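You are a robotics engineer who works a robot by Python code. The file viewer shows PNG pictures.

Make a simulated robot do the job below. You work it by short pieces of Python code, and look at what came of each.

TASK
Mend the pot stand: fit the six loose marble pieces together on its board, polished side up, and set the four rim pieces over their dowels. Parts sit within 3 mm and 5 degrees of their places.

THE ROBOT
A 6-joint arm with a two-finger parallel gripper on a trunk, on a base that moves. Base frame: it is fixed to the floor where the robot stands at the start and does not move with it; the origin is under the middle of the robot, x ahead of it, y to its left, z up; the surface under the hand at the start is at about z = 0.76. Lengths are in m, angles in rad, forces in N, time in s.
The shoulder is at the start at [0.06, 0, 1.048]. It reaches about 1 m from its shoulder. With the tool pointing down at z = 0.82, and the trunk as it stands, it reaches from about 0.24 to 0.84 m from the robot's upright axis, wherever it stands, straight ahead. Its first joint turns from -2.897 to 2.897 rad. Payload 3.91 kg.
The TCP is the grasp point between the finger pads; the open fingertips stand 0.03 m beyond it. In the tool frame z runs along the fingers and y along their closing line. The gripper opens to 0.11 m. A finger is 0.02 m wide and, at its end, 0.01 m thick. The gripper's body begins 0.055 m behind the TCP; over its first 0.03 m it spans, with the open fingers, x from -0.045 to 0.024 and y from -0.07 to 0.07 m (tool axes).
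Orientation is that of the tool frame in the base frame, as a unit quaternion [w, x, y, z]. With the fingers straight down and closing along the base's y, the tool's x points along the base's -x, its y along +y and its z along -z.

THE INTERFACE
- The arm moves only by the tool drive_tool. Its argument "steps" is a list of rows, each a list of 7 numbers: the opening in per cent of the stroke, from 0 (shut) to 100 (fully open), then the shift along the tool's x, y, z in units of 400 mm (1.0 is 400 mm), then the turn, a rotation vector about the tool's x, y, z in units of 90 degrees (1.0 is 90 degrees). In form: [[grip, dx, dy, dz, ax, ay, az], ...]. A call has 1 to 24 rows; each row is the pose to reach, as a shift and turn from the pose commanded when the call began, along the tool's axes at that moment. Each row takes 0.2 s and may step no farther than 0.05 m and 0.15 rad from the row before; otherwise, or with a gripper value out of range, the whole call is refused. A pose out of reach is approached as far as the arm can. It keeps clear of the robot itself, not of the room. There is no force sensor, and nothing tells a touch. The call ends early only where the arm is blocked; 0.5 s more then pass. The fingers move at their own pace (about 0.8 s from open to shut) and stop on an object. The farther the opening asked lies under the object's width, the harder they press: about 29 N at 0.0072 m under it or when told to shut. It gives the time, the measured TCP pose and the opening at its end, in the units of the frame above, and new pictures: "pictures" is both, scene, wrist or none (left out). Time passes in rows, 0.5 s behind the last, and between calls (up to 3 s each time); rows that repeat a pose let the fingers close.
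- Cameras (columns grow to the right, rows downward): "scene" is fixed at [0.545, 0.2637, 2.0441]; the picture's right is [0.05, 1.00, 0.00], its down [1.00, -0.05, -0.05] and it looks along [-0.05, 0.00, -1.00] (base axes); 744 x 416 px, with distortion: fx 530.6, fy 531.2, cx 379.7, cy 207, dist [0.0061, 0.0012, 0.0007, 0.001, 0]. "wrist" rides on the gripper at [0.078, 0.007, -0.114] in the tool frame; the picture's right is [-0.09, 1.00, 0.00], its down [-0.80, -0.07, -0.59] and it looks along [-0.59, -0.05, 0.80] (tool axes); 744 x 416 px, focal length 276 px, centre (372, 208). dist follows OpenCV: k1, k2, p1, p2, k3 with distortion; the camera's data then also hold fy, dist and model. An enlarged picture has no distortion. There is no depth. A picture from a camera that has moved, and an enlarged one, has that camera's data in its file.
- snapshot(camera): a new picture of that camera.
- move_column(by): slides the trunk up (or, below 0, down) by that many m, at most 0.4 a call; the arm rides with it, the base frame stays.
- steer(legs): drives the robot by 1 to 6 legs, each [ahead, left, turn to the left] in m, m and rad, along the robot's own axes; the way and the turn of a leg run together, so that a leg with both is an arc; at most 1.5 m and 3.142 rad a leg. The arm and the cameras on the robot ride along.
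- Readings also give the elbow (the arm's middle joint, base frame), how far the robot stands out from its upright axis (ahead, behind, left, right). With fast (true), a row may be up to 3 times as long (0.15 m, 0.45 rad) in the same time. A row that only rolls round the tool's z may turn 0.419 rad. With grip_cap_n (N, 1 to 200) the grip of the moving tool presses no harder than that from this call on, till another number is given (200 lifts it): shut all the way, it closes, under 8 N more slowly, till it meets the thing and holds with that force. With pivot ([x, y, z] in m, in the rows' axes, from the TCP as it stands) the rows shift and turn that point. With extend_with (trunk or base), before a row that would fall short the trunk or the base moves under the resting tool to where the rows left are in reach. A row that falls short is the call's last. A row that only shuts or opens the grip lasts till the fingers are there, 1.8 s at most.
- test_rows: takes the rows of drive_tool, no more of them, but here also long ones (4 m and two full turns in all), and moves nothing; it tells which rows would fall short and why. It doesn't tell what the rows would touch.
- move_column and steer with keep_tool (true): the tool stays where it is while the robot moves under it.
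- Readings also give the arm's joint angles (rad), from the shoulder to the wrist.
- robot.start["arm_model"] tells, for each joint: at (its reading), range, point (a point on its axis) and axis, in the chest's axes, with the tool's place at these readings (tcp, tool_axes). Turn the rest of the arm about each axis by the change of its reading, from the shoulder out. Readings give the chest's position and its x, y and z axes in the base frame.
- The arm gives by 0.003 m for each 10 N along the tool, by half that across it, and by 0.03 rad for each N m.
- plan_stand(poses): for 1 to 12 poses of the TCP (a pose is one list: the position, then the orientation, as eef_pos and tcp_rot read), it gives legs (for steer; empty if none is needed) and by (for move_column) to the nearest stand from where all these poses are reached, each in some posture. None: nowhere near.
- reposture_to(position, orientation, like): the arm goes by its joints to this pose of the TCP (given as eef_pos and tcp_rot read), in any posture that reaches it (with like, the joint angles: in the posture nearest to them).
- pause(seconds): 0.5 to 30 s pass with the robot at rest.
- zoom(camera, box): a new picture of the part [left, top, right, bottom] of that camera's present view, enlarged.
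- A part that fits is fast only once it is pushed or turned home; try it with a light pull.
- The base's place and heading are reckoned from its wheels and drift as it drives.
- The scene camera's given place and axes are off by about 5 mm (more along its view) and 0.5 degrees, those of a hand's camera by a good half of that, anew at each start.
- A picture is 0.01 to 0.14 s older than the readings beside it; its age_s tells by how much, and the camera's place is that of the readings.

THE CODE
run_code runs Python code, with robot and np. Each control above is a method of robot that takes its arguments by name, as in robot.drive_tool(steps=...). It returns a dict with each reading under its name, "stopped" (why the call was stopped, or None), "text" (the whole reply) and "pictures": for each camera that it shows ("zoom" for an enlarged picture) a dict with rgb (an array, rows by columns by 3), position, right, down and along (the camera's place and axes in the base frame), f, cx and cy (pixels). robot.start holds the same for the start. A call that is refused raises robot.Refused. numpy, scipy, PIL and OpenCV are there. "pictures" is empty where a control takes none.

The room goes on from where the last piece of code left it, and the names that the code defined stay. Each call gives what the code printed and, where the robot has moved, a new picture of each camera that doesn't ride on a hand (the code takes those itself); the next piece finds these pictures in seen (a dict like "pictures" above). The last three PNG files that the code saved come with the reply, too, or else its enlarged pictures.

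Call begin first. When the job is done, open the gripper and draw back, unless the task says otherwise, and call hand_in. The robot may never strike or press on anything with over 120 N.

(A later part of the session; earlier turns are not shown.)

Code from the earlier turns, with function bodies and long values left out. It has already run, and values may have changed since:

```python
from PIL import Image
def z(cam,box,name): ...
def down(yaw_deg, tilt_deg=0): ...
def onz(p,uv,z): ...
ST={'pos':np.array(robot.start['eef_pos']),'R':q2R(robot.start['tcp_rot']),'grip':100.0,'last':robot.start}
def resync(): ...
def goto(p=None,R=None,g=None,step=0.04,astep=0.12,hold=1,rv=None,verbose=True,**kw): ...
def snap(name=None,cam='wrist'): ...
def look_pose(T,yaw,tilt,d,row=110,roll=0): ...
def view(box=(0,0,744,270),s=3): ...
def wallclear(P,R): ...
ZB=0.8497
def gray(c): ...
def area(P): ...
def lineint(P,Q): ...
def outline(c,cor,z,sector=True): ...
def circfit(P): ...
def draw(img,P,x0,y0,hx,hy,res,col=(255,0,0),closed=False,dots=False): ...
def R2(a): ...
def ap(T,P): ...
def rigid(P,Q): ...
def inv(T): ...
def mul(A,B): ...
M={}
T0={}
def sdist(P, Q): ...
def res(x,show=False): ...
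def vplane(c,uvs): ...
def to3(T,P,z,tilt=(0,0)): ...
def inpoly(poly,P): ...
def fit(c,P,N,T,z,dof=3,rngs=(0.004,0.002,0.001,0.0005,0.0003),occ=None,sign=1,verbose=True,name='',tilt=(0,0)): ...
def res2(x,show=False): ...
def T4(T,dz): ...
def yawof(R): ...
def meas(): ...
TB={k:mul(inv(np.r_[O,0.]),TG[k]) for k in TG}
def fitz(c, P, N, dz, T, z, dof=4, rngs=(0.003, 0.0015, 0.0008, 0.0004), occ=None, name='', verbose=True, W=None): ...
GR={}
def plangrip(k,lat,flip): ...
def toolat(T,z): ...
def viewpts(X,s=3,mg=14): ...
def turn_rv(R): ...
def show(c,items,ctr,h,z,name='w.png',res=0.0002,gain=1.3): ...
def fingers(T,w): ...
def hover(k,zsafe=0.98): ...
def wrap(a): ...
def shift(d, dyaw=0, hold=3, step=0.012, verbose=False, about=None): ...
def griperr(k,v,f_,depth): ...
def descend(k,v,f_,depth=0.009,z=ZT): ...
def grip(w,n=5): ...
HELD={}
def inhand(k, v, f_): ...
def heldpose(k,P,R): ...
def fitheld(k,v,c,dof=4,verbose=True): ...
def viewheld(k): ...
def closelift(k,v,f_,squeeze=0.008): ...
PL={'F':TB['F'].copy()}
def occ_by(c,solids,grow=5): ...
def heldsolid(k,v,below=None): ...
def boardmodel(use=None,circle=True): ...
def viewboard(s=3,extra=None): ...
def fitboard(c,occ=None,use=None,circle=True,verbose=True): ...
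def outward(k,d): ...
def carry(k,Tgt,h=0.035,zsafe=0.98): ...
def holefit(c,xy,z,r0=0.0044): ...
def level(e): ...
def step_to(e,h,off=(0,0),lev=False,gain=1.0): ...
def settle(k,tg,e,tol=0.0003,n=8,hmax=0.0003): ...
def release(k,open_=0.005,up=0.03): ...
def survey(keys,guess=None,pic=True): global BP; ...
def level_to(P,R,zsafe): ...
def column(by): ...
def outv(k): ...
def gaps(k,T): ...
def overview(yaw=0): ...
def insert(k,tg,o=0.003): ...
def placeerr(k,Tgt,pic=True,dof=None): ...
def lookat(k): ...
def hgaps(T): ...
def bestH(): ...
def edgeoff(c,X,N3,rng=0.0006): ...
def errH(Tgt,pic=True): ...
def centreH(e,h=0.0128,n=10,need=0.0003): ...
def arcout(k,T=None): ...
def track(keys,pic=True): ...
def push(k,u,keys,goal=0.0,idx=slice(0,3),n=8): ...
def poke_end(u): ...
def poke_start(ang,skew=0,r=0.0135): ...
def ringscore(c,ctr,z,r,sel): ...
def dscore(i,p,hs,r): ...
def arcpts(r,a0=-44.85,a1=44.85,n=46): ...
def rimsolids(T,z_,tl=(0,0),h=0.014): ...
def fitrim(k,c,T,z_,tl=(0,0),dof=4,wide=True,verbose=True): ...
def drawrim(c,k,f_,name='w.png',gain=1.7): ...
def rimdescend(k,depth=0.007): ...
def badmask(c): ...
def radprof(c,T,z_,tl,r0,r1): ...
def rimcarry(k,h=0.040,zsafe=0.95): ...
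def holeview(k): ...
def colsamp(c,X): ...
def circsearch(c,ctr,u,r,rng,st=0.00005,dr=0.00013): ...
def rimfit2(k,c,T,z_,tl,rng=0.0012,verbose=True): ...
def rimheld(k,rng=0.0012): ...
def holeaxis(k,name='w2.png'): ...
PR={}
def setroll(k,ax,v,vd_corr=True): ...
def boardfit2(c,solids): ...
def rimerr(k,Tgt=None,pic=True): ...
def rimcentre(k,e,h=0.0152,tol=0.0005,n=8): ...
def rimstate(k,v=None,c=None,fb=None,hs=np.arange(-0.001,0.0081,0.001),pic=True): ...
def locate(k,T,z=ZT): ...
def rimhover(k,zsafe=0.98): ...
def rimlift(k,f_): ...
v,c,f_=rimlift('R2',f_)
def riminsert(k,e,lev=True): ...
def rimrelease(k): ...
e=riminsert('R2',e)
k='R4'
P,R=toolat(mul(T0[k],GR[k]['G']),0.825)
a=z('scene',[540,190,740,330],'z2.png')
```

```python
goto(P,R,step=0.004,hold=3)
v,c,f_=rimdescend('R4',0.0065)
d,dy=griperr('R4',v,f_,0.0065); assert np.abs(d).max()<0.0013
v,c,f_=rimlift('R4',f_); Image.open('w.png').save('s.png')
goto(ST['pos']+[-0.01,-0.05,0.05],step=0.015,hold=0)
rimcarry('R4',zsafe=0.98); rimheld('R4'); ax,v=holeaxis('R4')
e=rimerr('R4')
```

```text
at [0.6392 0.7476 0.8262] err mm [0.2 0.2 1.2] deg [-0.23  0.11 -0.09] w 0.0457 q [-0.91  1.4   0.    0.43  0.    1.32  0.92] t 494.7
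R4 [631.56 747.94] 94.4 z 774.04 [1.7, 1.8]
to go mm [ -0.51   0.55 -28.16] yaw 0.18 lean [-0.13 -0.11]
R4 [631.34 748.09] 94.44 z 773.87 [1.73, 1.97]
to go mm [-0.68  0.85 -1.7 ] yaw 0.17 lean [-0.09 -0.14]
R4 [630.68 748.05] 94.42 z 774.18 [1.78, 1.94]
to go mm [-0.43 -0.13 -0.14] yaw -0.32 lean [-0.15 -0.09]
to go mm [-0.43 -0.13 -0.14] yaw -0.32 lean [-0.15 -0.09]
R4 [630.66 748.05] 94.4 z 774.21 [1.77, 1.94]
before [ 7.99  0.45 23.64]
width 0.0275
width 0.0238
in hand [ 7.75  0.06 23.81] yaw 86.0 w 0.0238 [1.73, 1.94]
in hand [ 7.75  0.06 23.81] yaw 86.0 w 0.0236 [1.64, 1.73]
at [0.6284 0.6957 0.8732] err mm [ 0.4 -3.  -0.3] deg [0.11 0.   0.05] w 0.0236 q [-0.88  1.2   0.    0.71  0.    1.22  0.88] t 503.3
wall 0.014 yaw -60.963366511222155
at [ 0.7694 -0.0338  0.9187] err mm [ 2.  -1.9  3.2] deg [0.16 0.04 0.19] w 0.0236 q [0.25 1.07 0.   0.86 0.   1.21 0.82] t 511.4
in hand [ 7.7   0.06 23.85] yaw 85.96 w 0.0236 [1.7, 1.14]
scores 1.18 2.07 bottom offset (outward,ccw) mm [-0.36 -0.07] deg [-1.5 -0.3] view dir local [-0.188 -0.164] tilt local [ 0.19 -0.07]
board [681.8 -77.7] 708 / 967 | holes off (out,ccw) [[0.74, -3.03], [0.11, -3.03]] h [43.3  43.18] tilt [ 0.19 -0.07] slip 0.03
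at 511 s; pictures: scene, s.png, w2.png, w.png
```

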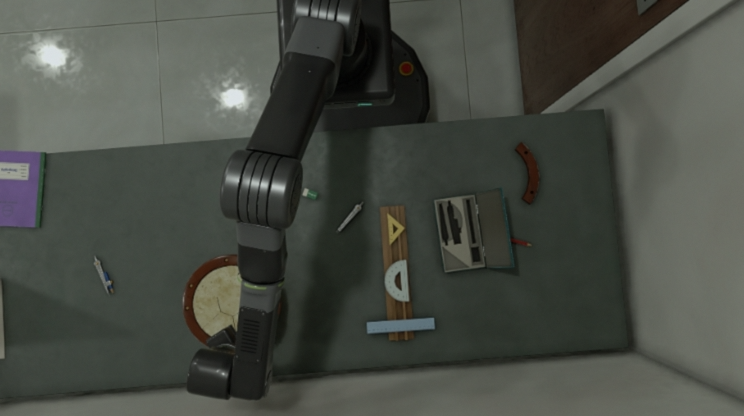

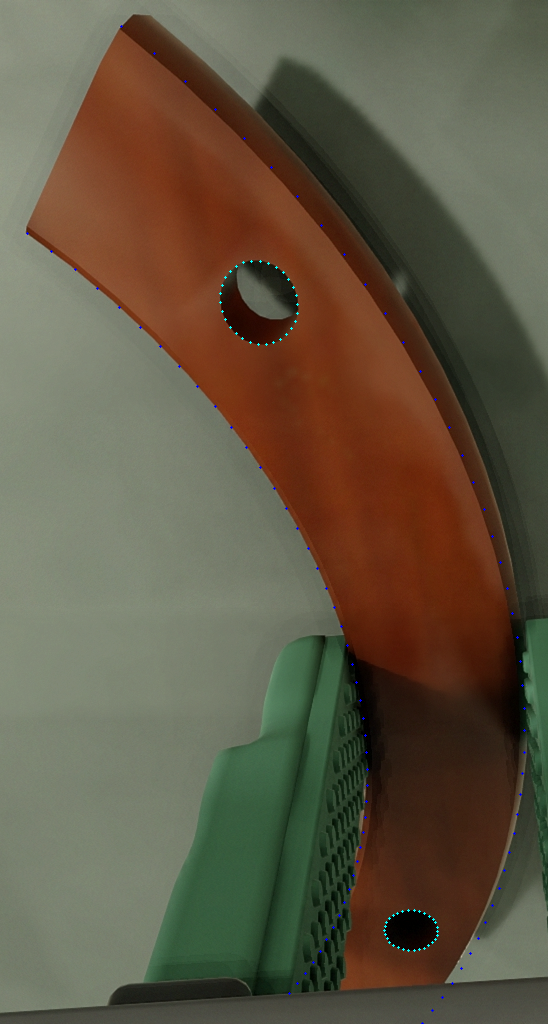

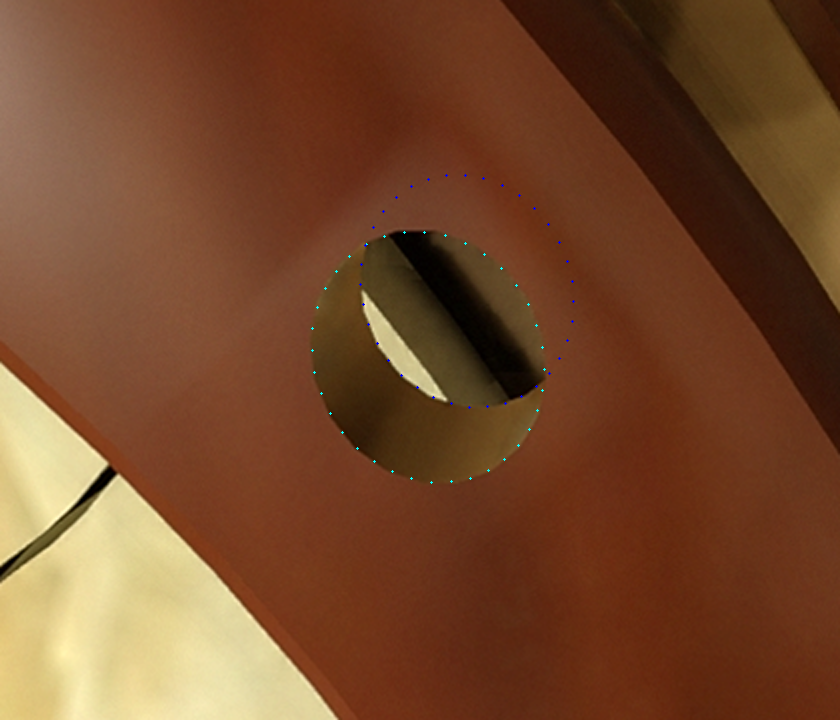

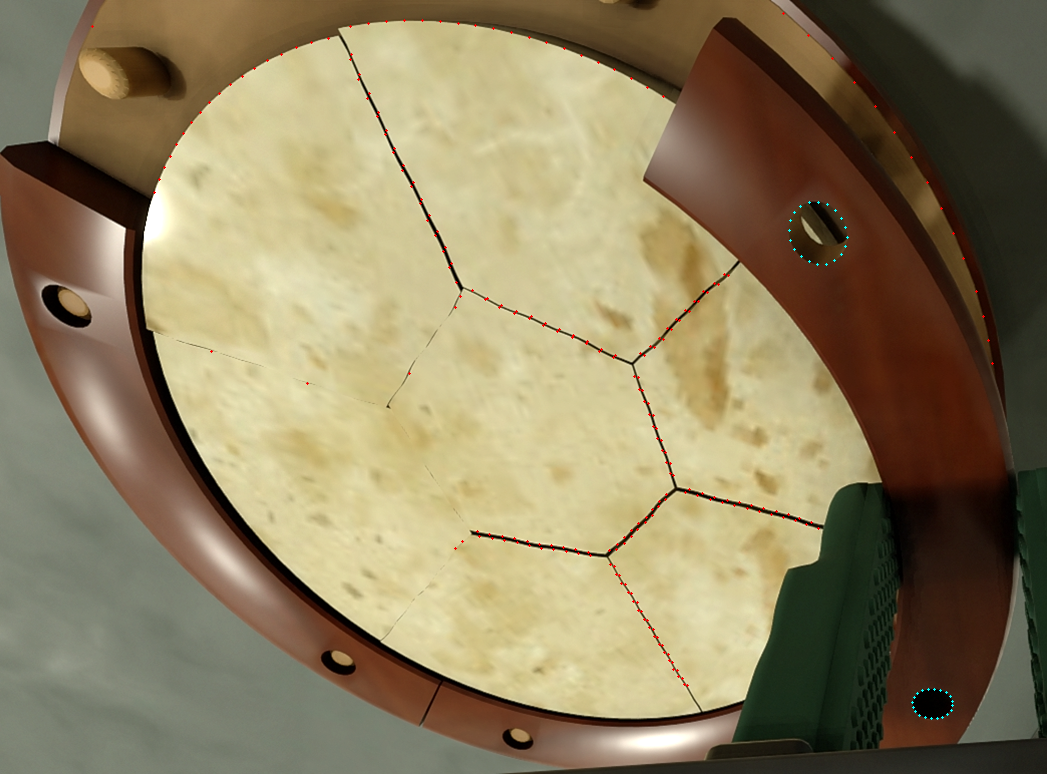

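```python
setroll('R4',ax,v); rimheld('R4'); e=rimerr('R4')
e=riminsert('R4',e); rimrelease('R4')
```

```text
roll deg -0.87
in hand [ 7.68  0.05 24.12] yaw 85.96 w 0.0236 [1.73, 1.13]
board [681.8 -77.7] 707 / 967 | holes off (out,ccw) [[0.48, -3.05], [-0.17, -3.05]] h [43.27 43.15] tilt [-0.87 -0.07] slip 0.05
board [681.3 -79.2] 659 / 911 | holes off (out,ccw) [[0.47, 1.43], [0.73, 1.43]] h [16.21 16.15] tilt [ 0.16 -0.04] slip 0.07
board [681.3 -78.1] 659 / 909 | holes off (out,ccw) [[0.42, 0.47], [0.65, 0.47]] h [16.3  16.19] tilt [ 0.17 -0.06] slip 0.06
board [682.1 -78.6] 669 / 929 | holes off (out,ccw) [[-0.09, -0.12], [0.12, -0.12]] h [15.2  15.07] tilt [ 0.19 -0.08] slip 0.07
board [682.  -78.3] 656 / 902 | holes off (out,ccw) [[-0.66, 0.9], [-0.44, 0.9]] h [12.13 12.03] tilt [ 0.2  -0.06] slip 0.07
hmin 0.004479784062766985
board [681.7 -77.6] 652 / 890 | holes off (out,ccw) [[-0.32, 0.09], [-0.07, 0.09]] h [4.9 4.8] tilt [ 0.17 -0.06] slip 0.11
width 0.0278
R4 holes off [[-0.09, 0.0], [0.11, 0.0]] height 0.11 [1.58, 1.72] board [681.2 -78.6] -3.75
at 520 s; pictures: scene, w.png
```

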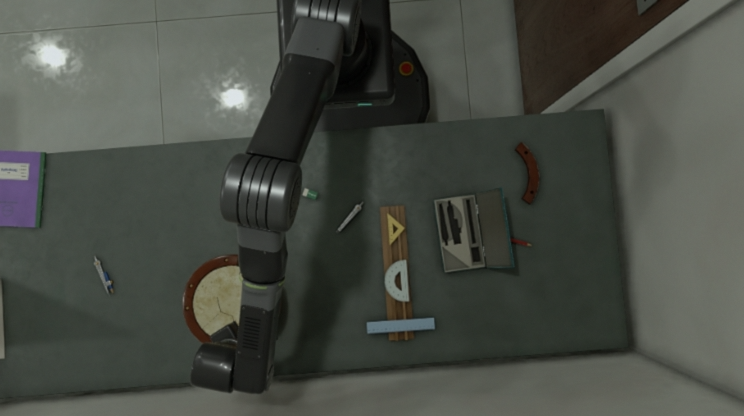

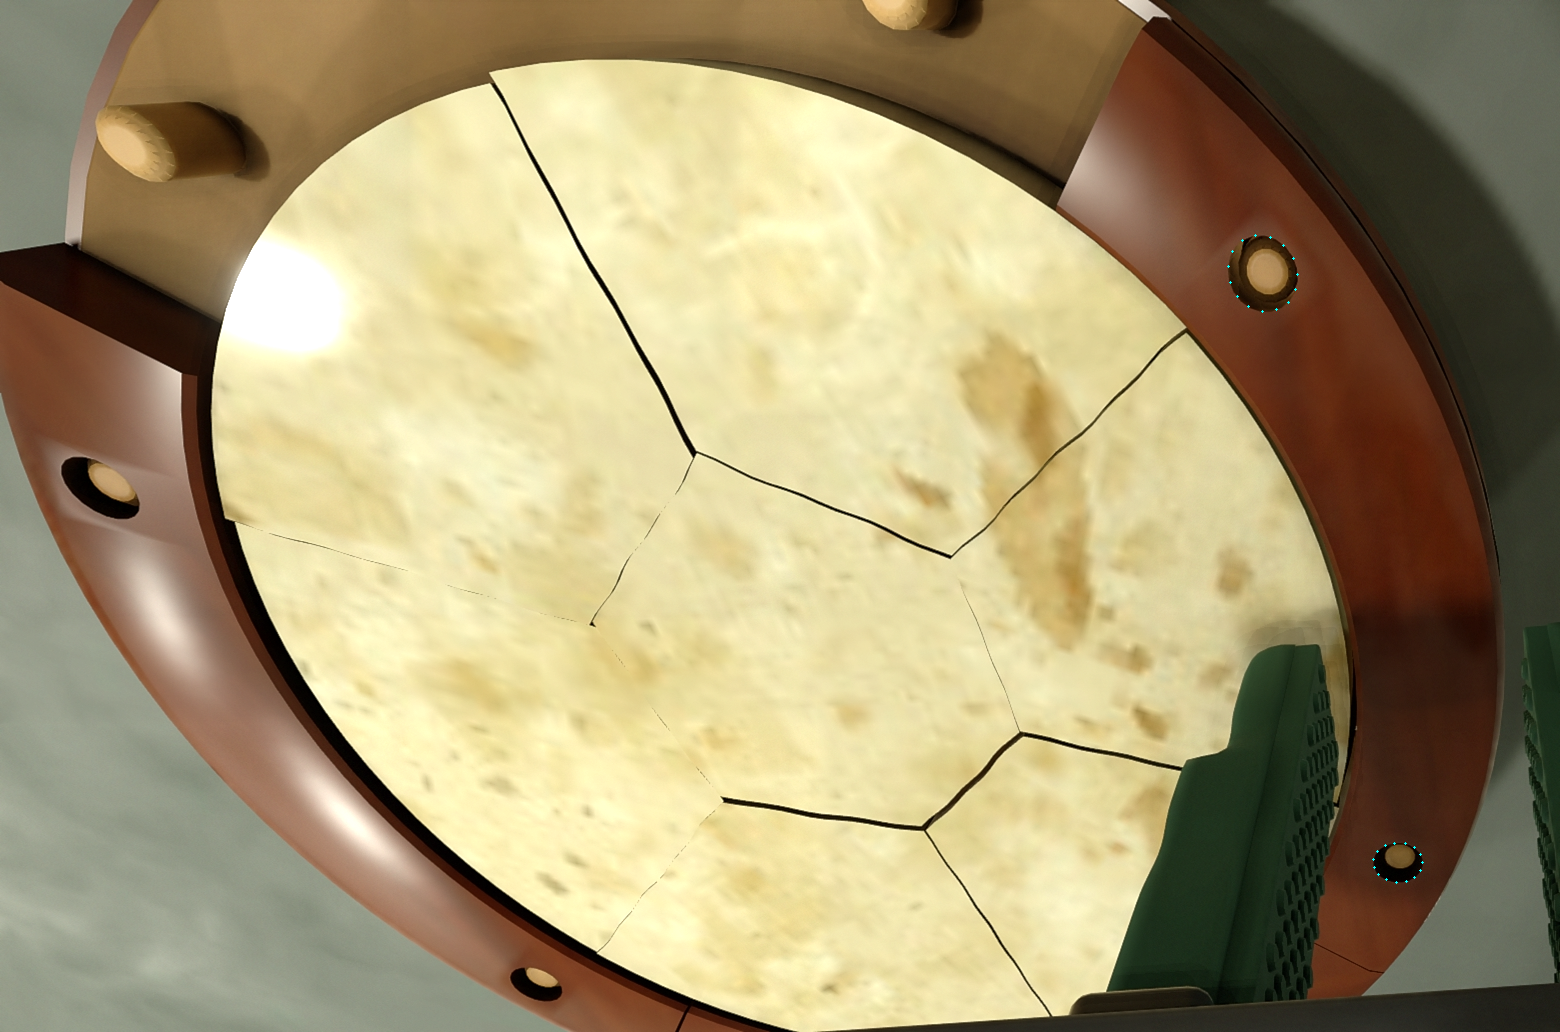

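```python
BP=np.r_[0.6818,-0.0781,np.radians(-3.74)]
goto(ST['pos']+[-0.03,0.01,0.04],step=0.015,hold=0)
rimhover('R3',0.98); p=snap('w2.png')
v,c,f_=rimdescend('R3',0.0065)
d,dy=griperr('R3',v,f_,0.0065); assert np.abs(d).max()<0.0013
v,c,f_=rimlift('R3',f_); Image.open('w.png').save('s.png')
rimcarry('R3',zsafe=0.98); rimheld('R3'); ax,v=holeaxis('R3')
e=rimerr('R3')
```

```text
at [ 0.7374 -0.0219  0.9353] err mm [ 1.6 -0.5  1. ] deg [ 0.18 -0.13 -0.23] w 0.0278 q [0.24 0.97 0.   1.01 0.02 1.15 0.82] t 521.1
wall 0.081 yaw -0.4364135607327958
at [0.4292 0.6419 0.8281] err mm [ 1.6 -3.6  3.1] deg [-0.23 -0.11 -0.02] w 0.0467 q [-1.1   0.97  0.    1.42 -0.    0.75  1.12] t 529.5
R3 [419.48 645.86] 94.1 z 773.94 [1.69, 1.78]
to go mm [ -1.65   3.19 -30.17] yaw 0.05 lean [ 0.16 -0.18]
R3 [420.22 645.7 ] 94.09 z 773.34 [1.95, 1.97]
to go mm [ 0.56 -0.59 -1.85] yaw 0.05 lean [ 0.08 -0.15]
R3 [419.61 645.69] 94.03 z 773.49 [1.88, 2.01]
to go mm [-0.44 -0.6  -0.03] yaw 0.04 lean [ 0.1  -0.14]
to go mm [-0.44 -0.6  -0.03] yaw 0.04 lean [ 0.1  -0.14]
R3 [419.61 645.69] 94.03 z 773.50 [1.9, 1.99]
before [ 8.09 -0.05 23.5 ]
width 0.0276
width 0.0238
in hand [ 7.94 -0.09 23.66] yaw 85.51 w 0.0238 [1.84, 1.99]
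in hand [ 7.94 -0.09 23.66] yaw 85.51 w 0.0238 [1.84, 1.75]
wall 0.153 yaw 28.54285144778211
at [0.6363 0.0084 0.9196] err mm [0.5 1.4 4.2] deg [ 0.19  0.17 -0.05] w 0.0238 q [ 0.23  0.81  0.    1.41  0.    0.93 -0.72] t 544.8
in hand [ 7.8  -0.08 23.73] yaw 85.55 w 0.0238 [1.68, 1.04]
scores 1.14 1.52 bottom offset (outward,ccw) mm [ 0.08 -0.  ] deg [ 0.3 -0. ] view dir local [-0.191 -0.163] tilt local [0.4  0.14]
board [682.  -77.3] 493 / 904 | holes off (out,ccw) [[0.58, -0.21], [0.55, -0.21]] h [43.86 44.09] tilt [0.4  0.14] slip 0.08
at 545 s; pictures: scene, s.png, w2.png, w.png
```

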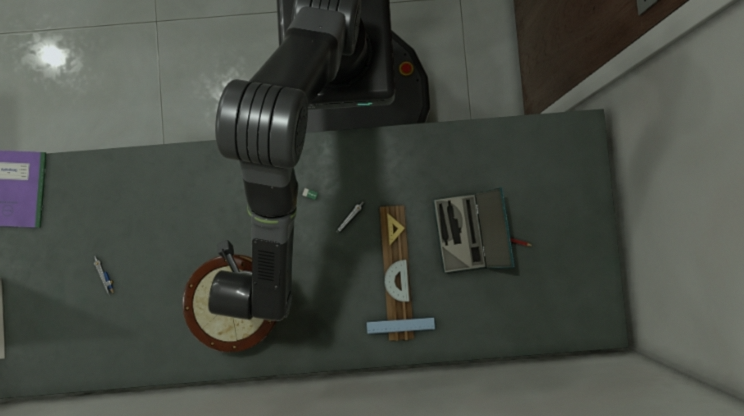

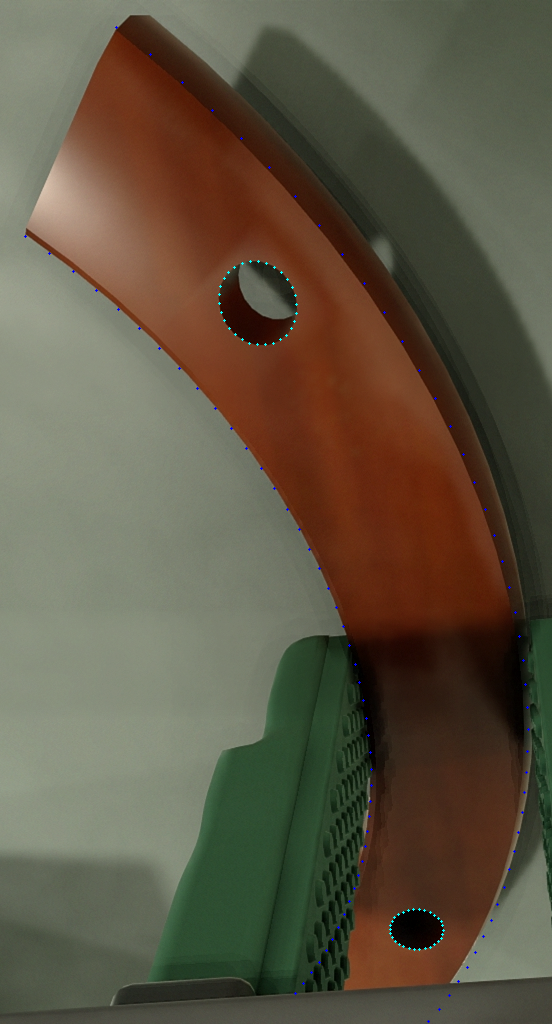

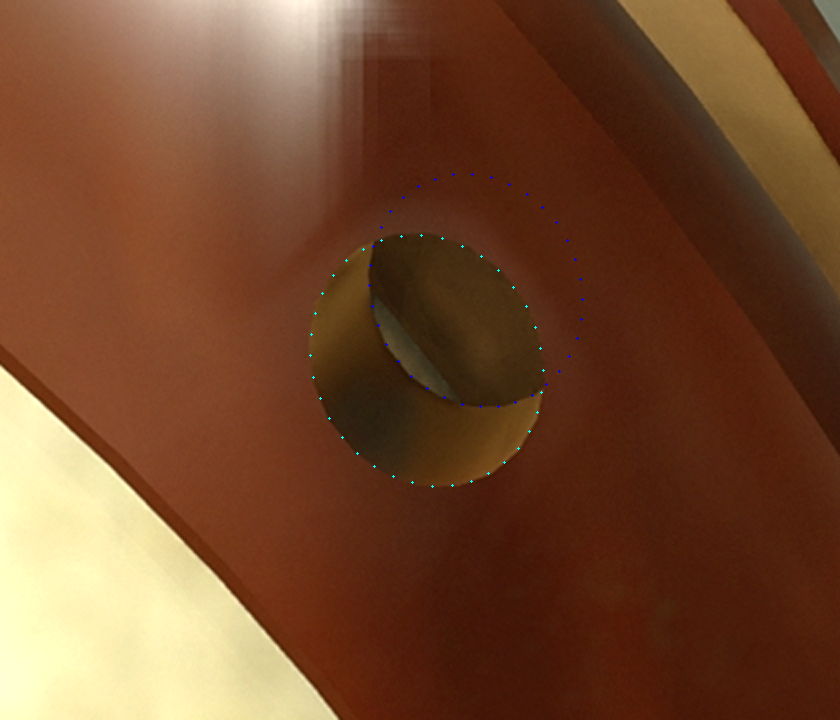

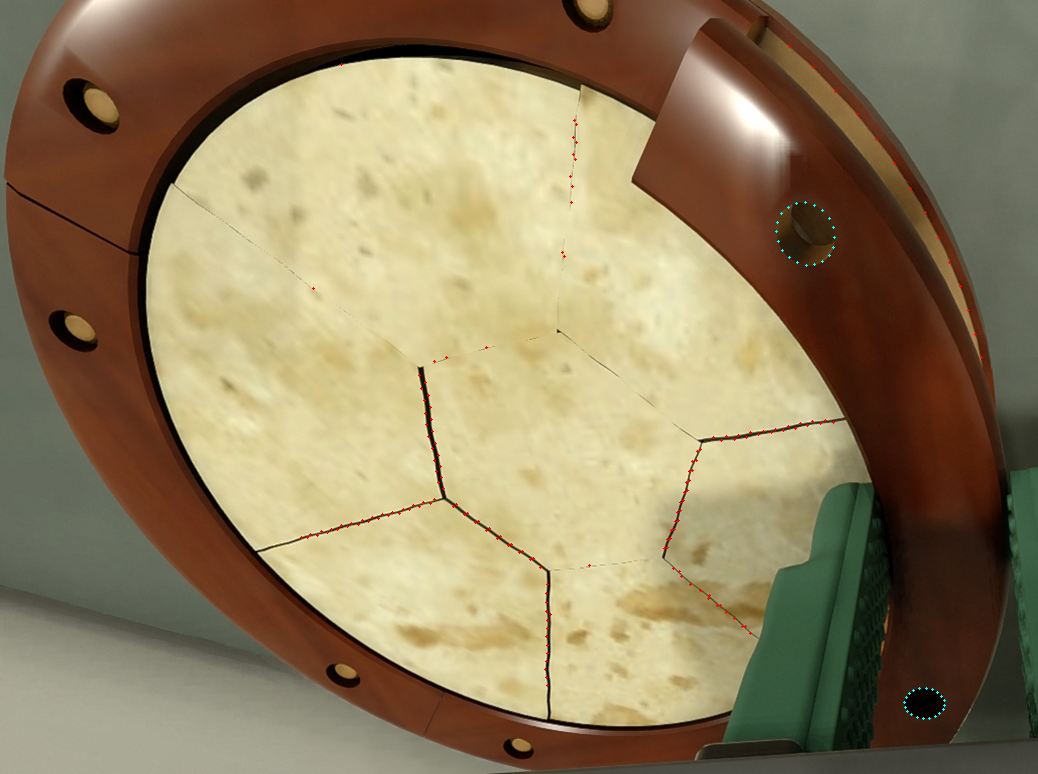

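```python
def boardfit2(c,solids):
    S=list(solids); occ1=occ_by(c,S,4) if S else (lambda X:np.zeros(len(X),bool)); S2=[]
    for r_,T in PR.items(): S2+=rimsolids(mul(BP,T),ZB+0.002)
    occ2=occ_by(c,S2,3)
    P,N,dz=boardmodel([k for k in PL]); n0=len(P)
    for r_,T in PR.items(): P=np.vstack([P,ap(T,M[r_]['P'])]); N=np.vstack([N,M[r_]['N']@R2(T[2]).T]); dz=np.r_[dz,np.full(120,0.0021)]
    def occ(X): o=occ1(X); o[:n0]|=occ2(X[:n0]); return o
    fb=fitz(c,P,N,dz,BP,ZB,occ=occ,rngs=(0.003,0.0015,0.0008,0.0004),name='board',verbose=False)
    assert fb['n']>0.4*fb['nv'] and fb['n']>120,('board not found',fb['n'],fb['nv']); return fb
setroll('R3',ax,v); rimheld('R3'); e=rimerr('R3'); print(np.degrees(e['fb']['T'][2]),e['fb']['z'],e['fb']['rms'])
e=riminsert('R3',e); rimrelease('R3')
```

```text
roll deg 0.95
in hand [ 7.8  -0.09 23.61] yaw 85.54 w 0.0238 [1.61, 1.02]
board [682.1 -77.3] 703 / 1153 | holes off (out,ccw) [[0.75, -0.17], [0.75, -0.17]] h [44.01 44.24] tilt [0.95 0.14] slip 0.08
-3.803609146944193 0.8496512775624026 0.09582653040082695
board [682.5 -78.1] 657 / 1121 | holes off (out,ccw) [[-1.75, 0.31], [-1.72, 0.31]] h [17.39 17.35] tilt [-0.41 -0.02] slip 0.06
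board [682.8 -78. ] 690 / 1122 | holes off (out,ccw) [[-0.66, -0.2], [-0.65, -0.2]] h [15.65 15.6 ] tilt [-0.37 -0.03] slip 0.06
board [682.8 -78.1] 579 / 1044 | holes off (out,ccw) [[-0.1, 0.23], [0.01, 0.23]] h [10.1  10.02] tilt [-0.4  -0.05] slip 0.06
hmin 0.004992098782093541
board [682.2 -78.8] 628 / 1013 | holes off (out,ccw) [[0.65, 0.45], [0.7, 0.45]] h [6.68 6.39] tilt [-0.44 -0.17] slip 0.06
width 0.0276
R3 holes off [[0.14, 0.33], [0.4, 0.33]] height 0.52 [1.38, 1.44] board [682.9 -77.3] -3.7
at 553 s; pictures: scene, w.png
```

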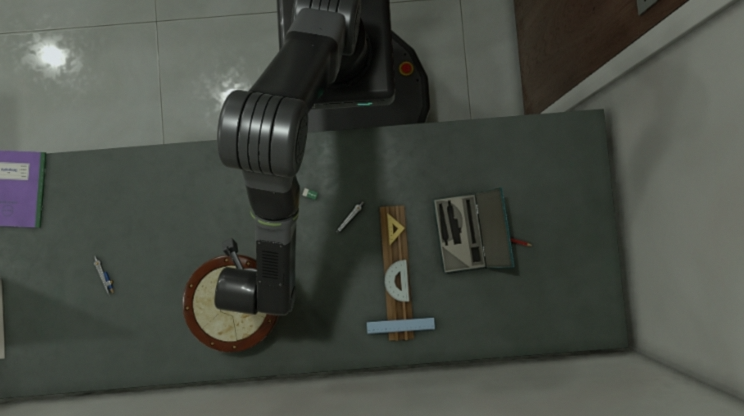

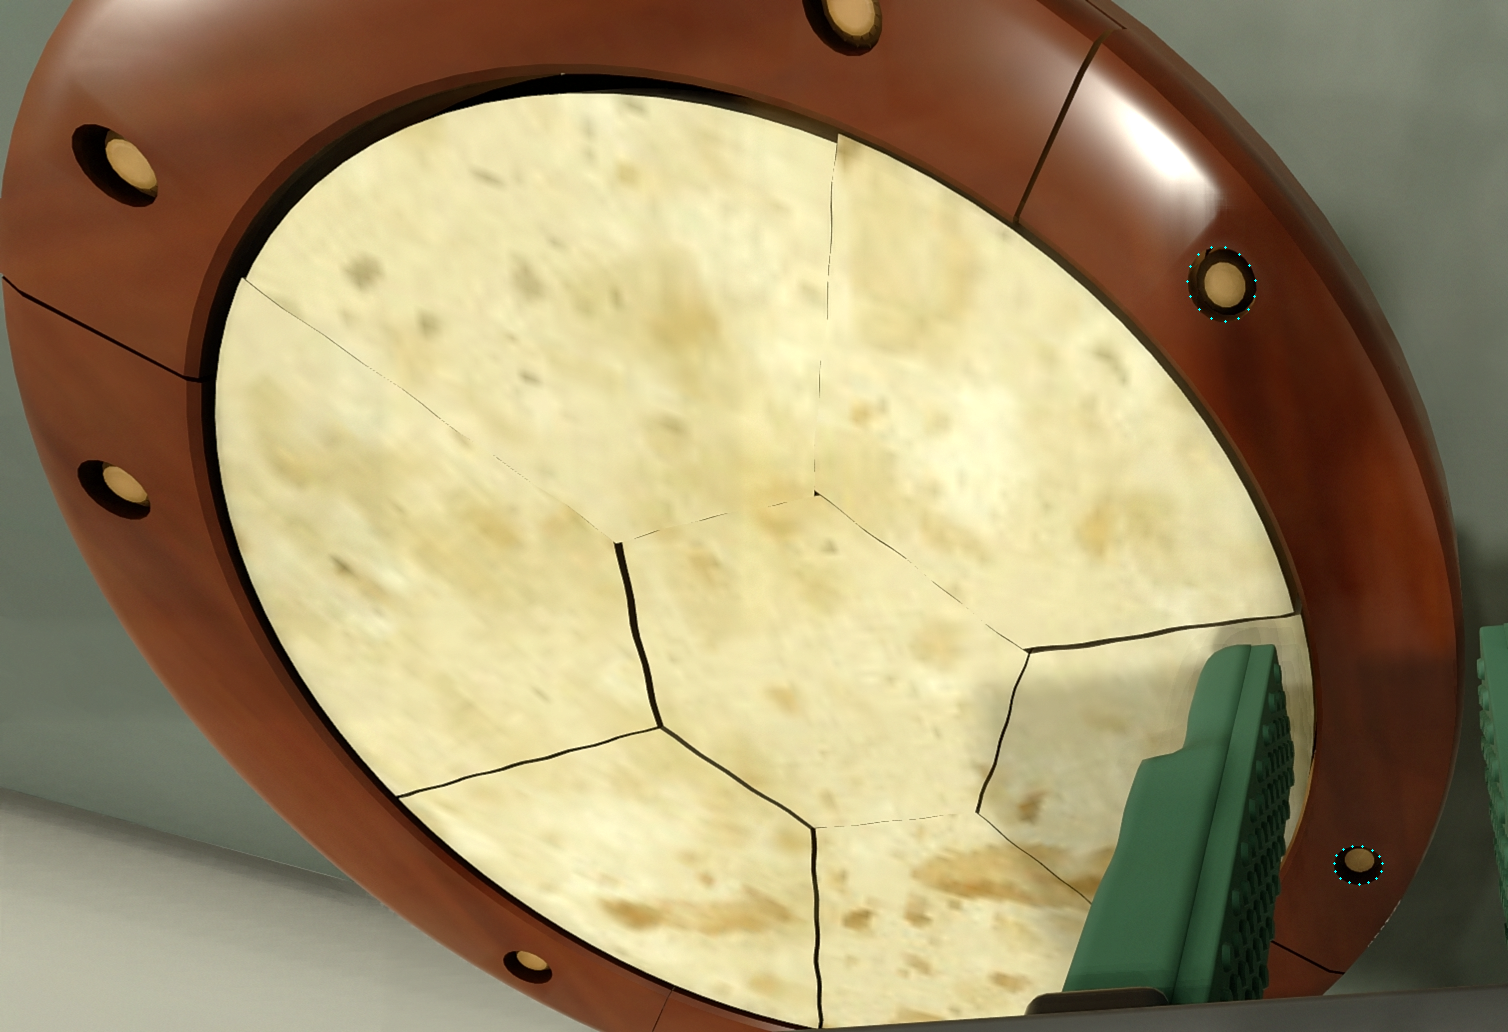

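```python
def final(yaw,name):
    global BP
    overview(yaw); v,c=viewboard(s=4); fb=boardfit2(c,[]); 
    # tie the board frame to the fixed piece
    fF=fit(c,M['F']['P'],M['F']['N'],mul(fb['T'],TB['F']),fb['z'],3,rngs=(0.0004,0.0003),verbose=False); dF=mul(inv(fb['T']),fF['T'])-TB['F']
    print('board',(fb['T'][:2]*1e3).round(1),np.degrees(fb['T'][2]).round(2),'z',round(fb['z']*1e3,1),'F check',(dF[:2]*1e3).round(2),np.degrees(wrap(dF[2])).round(2),fF['n'])
    for k in 'ABCDEH':
        f_=fit(c,M[k]['P'],M[k]['N'],mul(fb['T'],PL[k]),fb['z'],3,rngs=(0.0007,0.0004,0.0003),verbose=False,name=k); T=mul(inv(fb['T']),f_['T'])
        print(k,'off mm',((T-TB[k])[:2]*1e3).round(2),'deg %.2f'%np.degrees(wrap(T[2]-TB[k][2])),'worst corner %.2f'%(np.linalg.norm(ap(T,M[k]['cor'])-ap(TB[k],M[k]['cor']),axis=1).max()*1e3),'inl',f_['n'])
    for k in ('R1','R2','R3','R4'): rimstate(k,v,c,fb,hs=[0,0.001,0.002],pic=False)
    show(c,[],fb['T'][:2],0.115,fb['z'],name=name,res=0.00025,gain=1.15)
shift([0,0,0.03],step=0.01,hold=0)
final(20,'f1.png'); final(-70,'f2.png')
```

```text
wall 0.086
at [ 0.6787 -0.0772  1.0257] err mm [0.8 1.2 2.3] deg [-0.21 -0.1  -0.16] w 0.1096 q [ 0.33  0.84  0.    1.01 -0.07  1.37 -0.65] t 556.8
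board [682.5 -77.4] -3.82 z 849.0 F check [ 0.08 -0.09] -0.13 204
A off mm [0.05 0.51] deg 0.03 worst corner 0.53 inl 200
B off mm [ 0.34 -0.2 ] deg -0.62 worst corner 0.85 inl 134
C off mm [-0.36 -0.  ] deg -0.23 worst corner 0.47 inl 172
D off mm [0.06 0.01] deg -0.23 worst corner 0.18 inl 152
E off mm [0.78 0.55] deg -0.56 worst corner 1.38 inl 98
H off mm [0.   0.55] deg -0.31 worst corner 0.72 inl 94
R1 holes off [[-0.11, -0.09], [0.16, -0.09]] height 0.73 [2.48, 1.54] board [682.5 -77.4] -3.82
R2 holes off [[-0.42, -0.09], [-0.44, -0.09]] height 0.67 [1.43, 1.32] board [682.5 -77.4] -3.82
R3 holes off [[-0.02, 0.26], [0.19, 0.26]] height 0.78 [1.12, 1.5] board [682.5 -77.4] -3.82
R4 holes off [[-0.48, 0.05], [-0.33, 0.05]] height 0.69 [1.26, 1.14] board [682.5 -77.4] -3.82
wall 0.093
at [ 0.682  -0.0753  1.0251] err mm [ 0.5 -1.1  1.7] deg [ 0.17  0.04 -0.02] w 0.1096 q [0.37 0.84 0.   0.98 0.08 1.39 0.84] t 561.3
board [681.9 -78.4] -3.77 z 848.6 F check [ 0.07 -0.1 ] -0.13 206
A off mm [0.08 0.42] deg 0.00 worst corner 0.43 inl 200
B off mm [ 0.35 -0.22] deg -0.66 worst corner 0.90 inl 132
C off mm [-0.39 -0.07] deg -0.19 worst corner 0.49 inl 172
D off mm [ 0.04 -0.03] deg -0.18 worst corner 0.18 inl 142
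E off mm [0.9  0.31] deg -0.35 worst corner 1.18 inl 96
H off mm [0.01 0.53] deg -0.38 worst corner 0.74 inl 94
R1 holes off [[-0.39, -0.14], [-0.07, -0.14]] height 0.77 [1.75, 1.26] board [681.9 -78.4] -3.77
R2 holes off [[-0.47, 0.14], [-0.48, 0.14]] height 0.59 [1.24, 1.38] board [681.9 -78.4] -3.77
R3 holes off [[0.37, -0.06], [0.28, -0.06]] height 0.88 [0.91, 2.5] board [681.9 -78.4] -3.77
R4 holes off [[-0.26, 0.07], [-0.03, 0.07]] height 0.61 [1.36, 1.26] board [681.9 -78.4] -3.77
at 561 s; pictures: scene, f1.png, f2.png
```

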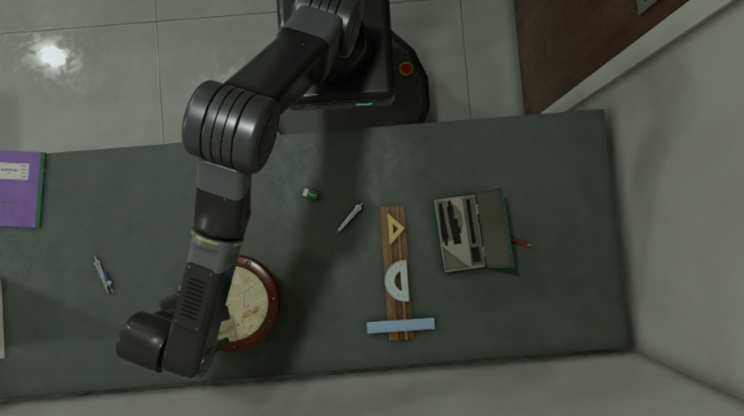

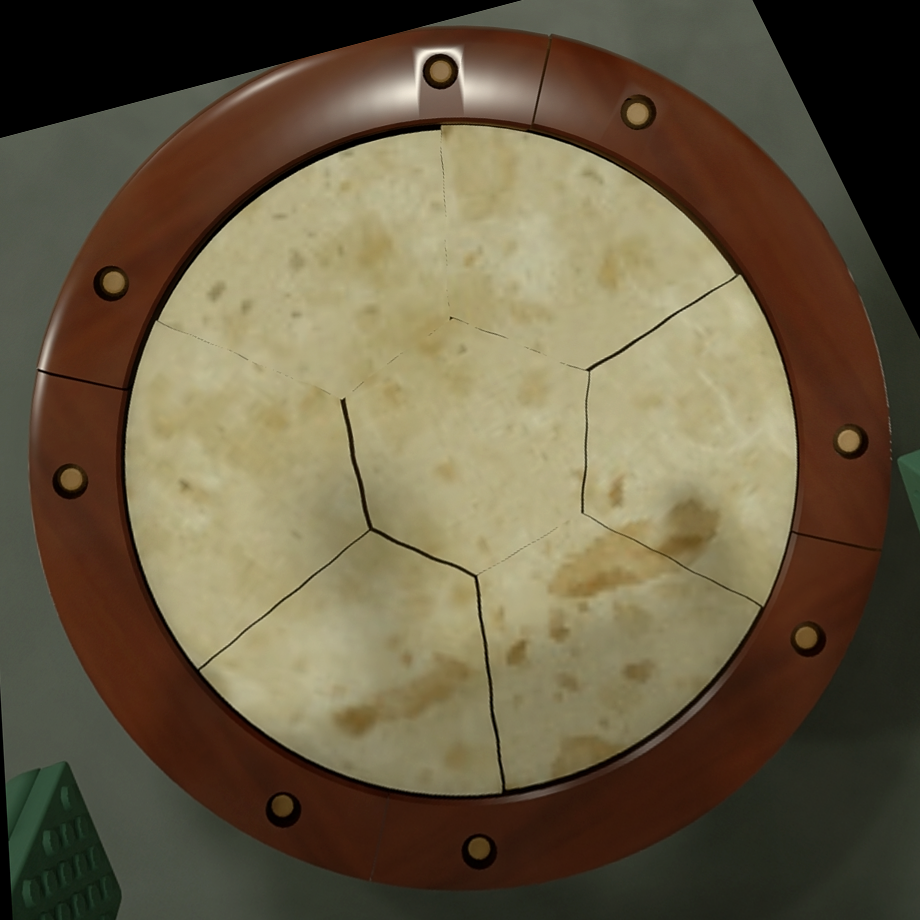

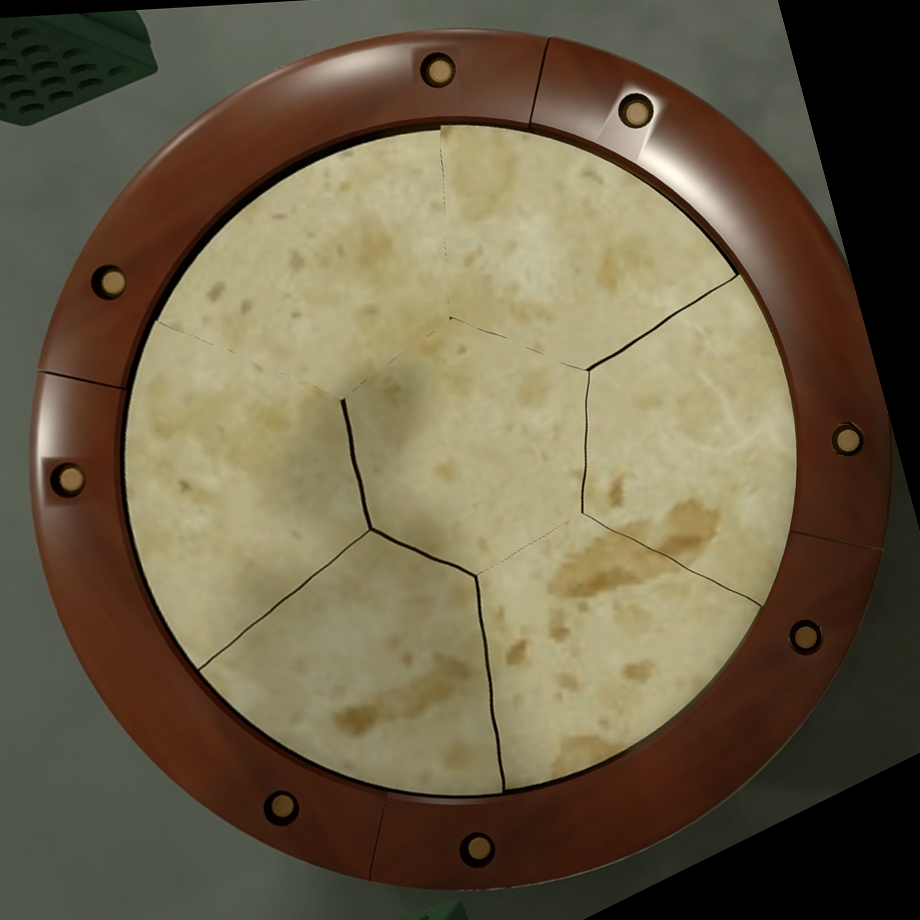

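```python
ims=[]
for yw in (-75,105):
    d=np.array([np.cos(np.radians(yw)),np.sin(np.radians(yw))]); T=np.r_[BP[:2]-0.108*d,0.838]
    P,R=look_pose(T,yw,-27,0.23,205); print(P.round(3),wallclear(P,R)); assert P[2]>0.85 and np.linalg.norm(P[:2]-BP[:2])>0.16
    level_to(P+[0,0,0.08],R,0.98); goto(P,R,step=0.02,hold=3)
    v=view((236,110,508,256),4); ims.append(np.clip(v['rgb']*1.6,0,255).astype(np.uint8))
    goto(P+[0,0,0.10],R,step=0.025,hold=0,verbose=False)
Image.fromarray(np.vstack(ims)).save('w.png')
```

```text
[0.637 0.108 0.877] 0.153
at [0.6393 0.1064 0.9594] err mm [ 1.9 -1.2  2.3] deg [-0.23 -0.05  0.22] w 0.1096 q [-0.12  0.7   0.    1.68 -0.67  0.81  1.91] t 565.0
at [0.637  0.1074 0.8789] err mm [-0.4 -0.2  1.8] deg [-0.15  0.05  0.27] w 0.1096 q [-0.1   0.85  0.    1.73 -0.83  0.65  2.11] t 566.6
[ 0.726 -0.264  0.877] 0.021
at [ 0.7242 -0.262   0.9695] err mm [-2.   1.8 12.4] deg [-14.15  -3.71   0.06] w 0.1096 q [ 0.61  1.38  0.    0.04  0.15  1.88 -2.4 ] t 577.1
at [ 0.726  -0.2719  0.9321] err mm [-0.2 -8.1 55. ] deg [-14.13  -3.87   0.02] w 0.1096 q [ 0.62  1.44  0.    0.03  0.14  1.84 -2.42] t 577.8
at 579 s; pictures: scene, w.png
```

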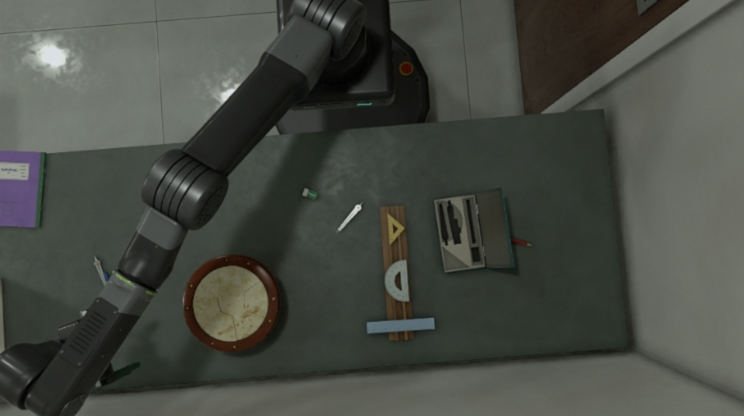

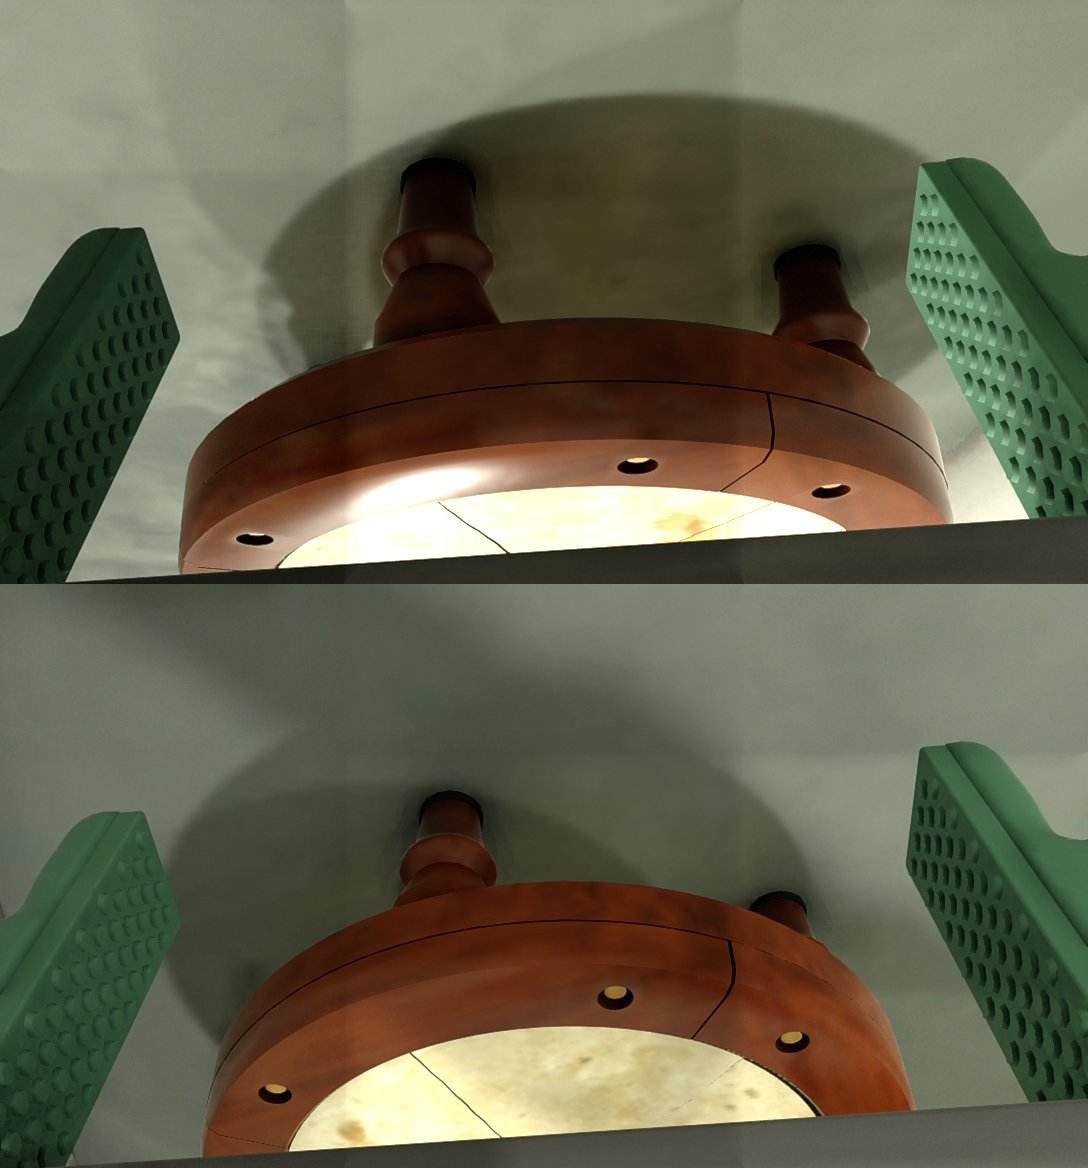

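```python
print(ST['last']['text']); resync()
goto(ST['pos']+[-0.03,0.03,0.0],step=0.015,hold=3)
goto(np.r_[0.64,-0.16,1.0],down(yawof(ST['R'])),step=0.02,astep=0.06,hold=3)
```

```text
clock: 579.1
eef_pos: [0.7172, -0.2458, 1.028]
tcp_rot: [-0.065, 0.789, -0.605, -0.085]
gripper_width: 0.1096
joint angles: [0.595, 1.269, 0.0, 0.119, 0.15, 1.911, -2.384]
elbow: [0.4588, -0.0306, 1.2249]
joints allow a turn about the tool's z of: [5.236, -0.524]
trunk travel left (down, up): [-0.463, 0.077]
robot x, y, heading: [0.0685, 0.1878, 0.011]
stands out: [0.742, 0.28, 0.28, 0.565]
chest position: [0.0719, 0.1878, 1.0472]
chest axes: [[1.0, 0.0056, -0.0018], [-0.0056, 1.0, 0.0016], [0.0018, -0.0016, 1.0]]
at [ 0.6863 -0.2161  1.0284] err mm [-0.9 -0.3  0.4] deg [0.07 0.09 0.01] w 0.1096 q [ 0.58  1.09  0.    0.48  0.14  1.73 -2.4 ] t 580.3
at [ 0.6428 -0.1616  1.0002] err mm [ 2.8 -1.6  0.2] deg [ 0.18 -0.14  0.07] w 0.1096 q [ 0.5   0.85  0.    1.04  0.    1.25 -2.33] t 581.8
at 582 s; pictures: scene
```

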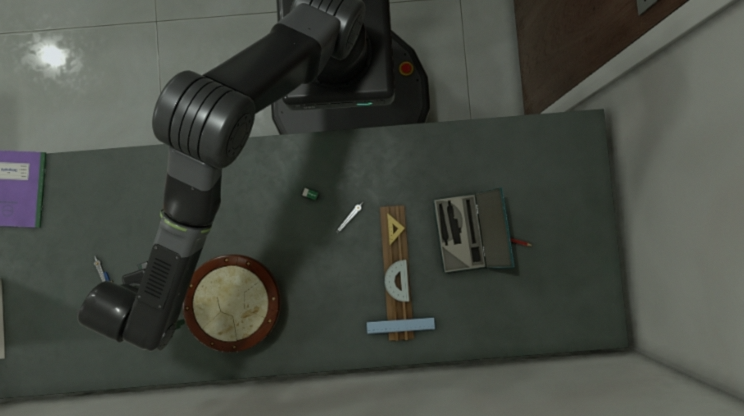

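```python
BP=np.r_[0.6822,-0.0779,np.radians(-3.78)]
def press(k,yaw):
    xy=ap(mul(BP,TB[k]),[-0.001,0]); P=np.r_[xy,ZB+0.002+0.03+0.010]; R=down(yaw); print(k,'wall',wallclear(P,R)); ST['grip']=2.
    level_to(P,R,0.915)
    v,c=viewboard(); fb=boardfit2(c,[]); gap=v['apos'][2]-0.03-(fb['z']+0.002); dxy=ap(mul(fb['T'],TB[k]),[-0.001,0])-v['apos'][:2]
    print('  gap %.1f'%(gap*1e3),'dxy',(dxy*1e3).round(1)); assert 0.005<gap<0.016 and np.abs(dxy).max()<0.006
    shift(np.r_[dxy,-(gap-0.003)],step=0.004,hold=2); shift([0,0,-0.0052],step=0.0015,hold=4)
    v,c=viewboard(); fb=boardfit2(c,[]); print('  pressed: tip over rim top %.2f'%((v['apos'][2]-0.03-(fb['z']+0.002))*1e3),'board',(fb['T'][:2]*1e3).round(1))
    shift([0,0,0.02],step=0.005,hold=0)
for k,yw in (('R1',123),('R2',33),('R3',33),('R4',-57)): press(k,yw)
shift([0,0,0.03],step=0.01,hold=0)
final(0,'f1.png')
```

```text
R1 wall 0.173
at [ 0.6034 -0.1316  0.8934] err mm [ 1.8 -1.3  1.7] deg [ 0.09 -0.31  0.13] w 0.0031 q [ 0.49  0.9   0.    1.3   0.    0.93 -2.63] t 583.5
  gap 10.9 dxy [-1.7  2.6]
  pressed: tip over rim top 0.33 board [683.1 -78. ]
R2 wall 0.045
at [ 0.7344 -0.1586  0.8916] err mm [-0.  -0.1 -0.1] deg [ 0.02 -0.47 -0.01] w 0.0028 q [ 0.44  1.15  0.    0.78  0.    1.21 -1.01] t 592.4
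  gap 9.8 dxy [-0.   0.6]
  pressed: tip over rim top 0.34 board [682.8 -78.2]
R3 wall 0.158
at [0.6311 0.0016 0.8906] err mm [ 1.2 -0.9 -1.1] deg [ 0.02 -0.47 -0.01] w 0.0028 q [ 0.24  0.84  0.    1.44  0.    0.85 -0.82] t 599.2
  gap 10.0 dxy [-0.1  0.6]
  pressed: tip over rim top 0.62 board [682.7 -78.9]
R4 wall 0.018
at [ 0.7645 -0.0283  0.8908] err mm [ 1.8 -2.6 -0.9] deg [-0.02 -0.51 -0.13] w 0.0028 q [0.24 1.09 0.   0.91 0.   1.13 0.77] t 607.8
  gap 10.0 dxy [-2.7  0.8]
  pressed: tip over rim top 0.80 board [682.1 -78.1]
wall 0.083
at [ 0.6799 -0.0783  1.0231] err mm [ 1.5 -1.4 -0.3] deg [-0.01 -0.5  -0.11] w 0.1101 q [ 0.34  0.85  0.    0.99 -0.03  1.4  -0.33] t 617.2
board [682.6 -77.8] -3.83 z 847.7 F check [ 0.17 -0.04] -0.07 197
A off mm [0.01 0.54] deg 0.07 worst corner 0.59 inl 200
B off mm [ 0.26 -0.16] deg -0.61 worst corner 0.76 inl 148
C off mm [-0.34  0.09] deg -0.13 worst corner 0.42 inl 172
D off mm [ 0.21 -0.07] deg -0.12 worst corner 0.29 inl 155
E off mm [0.78 0.44] deg -0.45 worst corner 1.22 inl 106
H off mm [0.07 0.57] deg -0.31 worst corner 0.75 inl 111
R1 holes off [[-0.32, -0.01], [-0.0, -0.01]] height 1.06 [2.38, 1.46] board [682.6 -77.8] -3.83
R2 holes off [[-0.24, -0.68], [-0.35, -0.68]] height 0.99 [1.35, 1.36] board [682.6 -77.8] -3.83
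R3 holes off [[0.03, 0.16], [0.22, 0.16]] height 0.96 [1.12, 1.68] board [682.6 -77.8] -3.83
R4 holes off [[-0.59, 0.3], [-0.71, 0.3]] height 0.94 [1.29, 1.21] board [682.6 -77.8] -3.83
at 617 s; pictures: scene, f1.png
```

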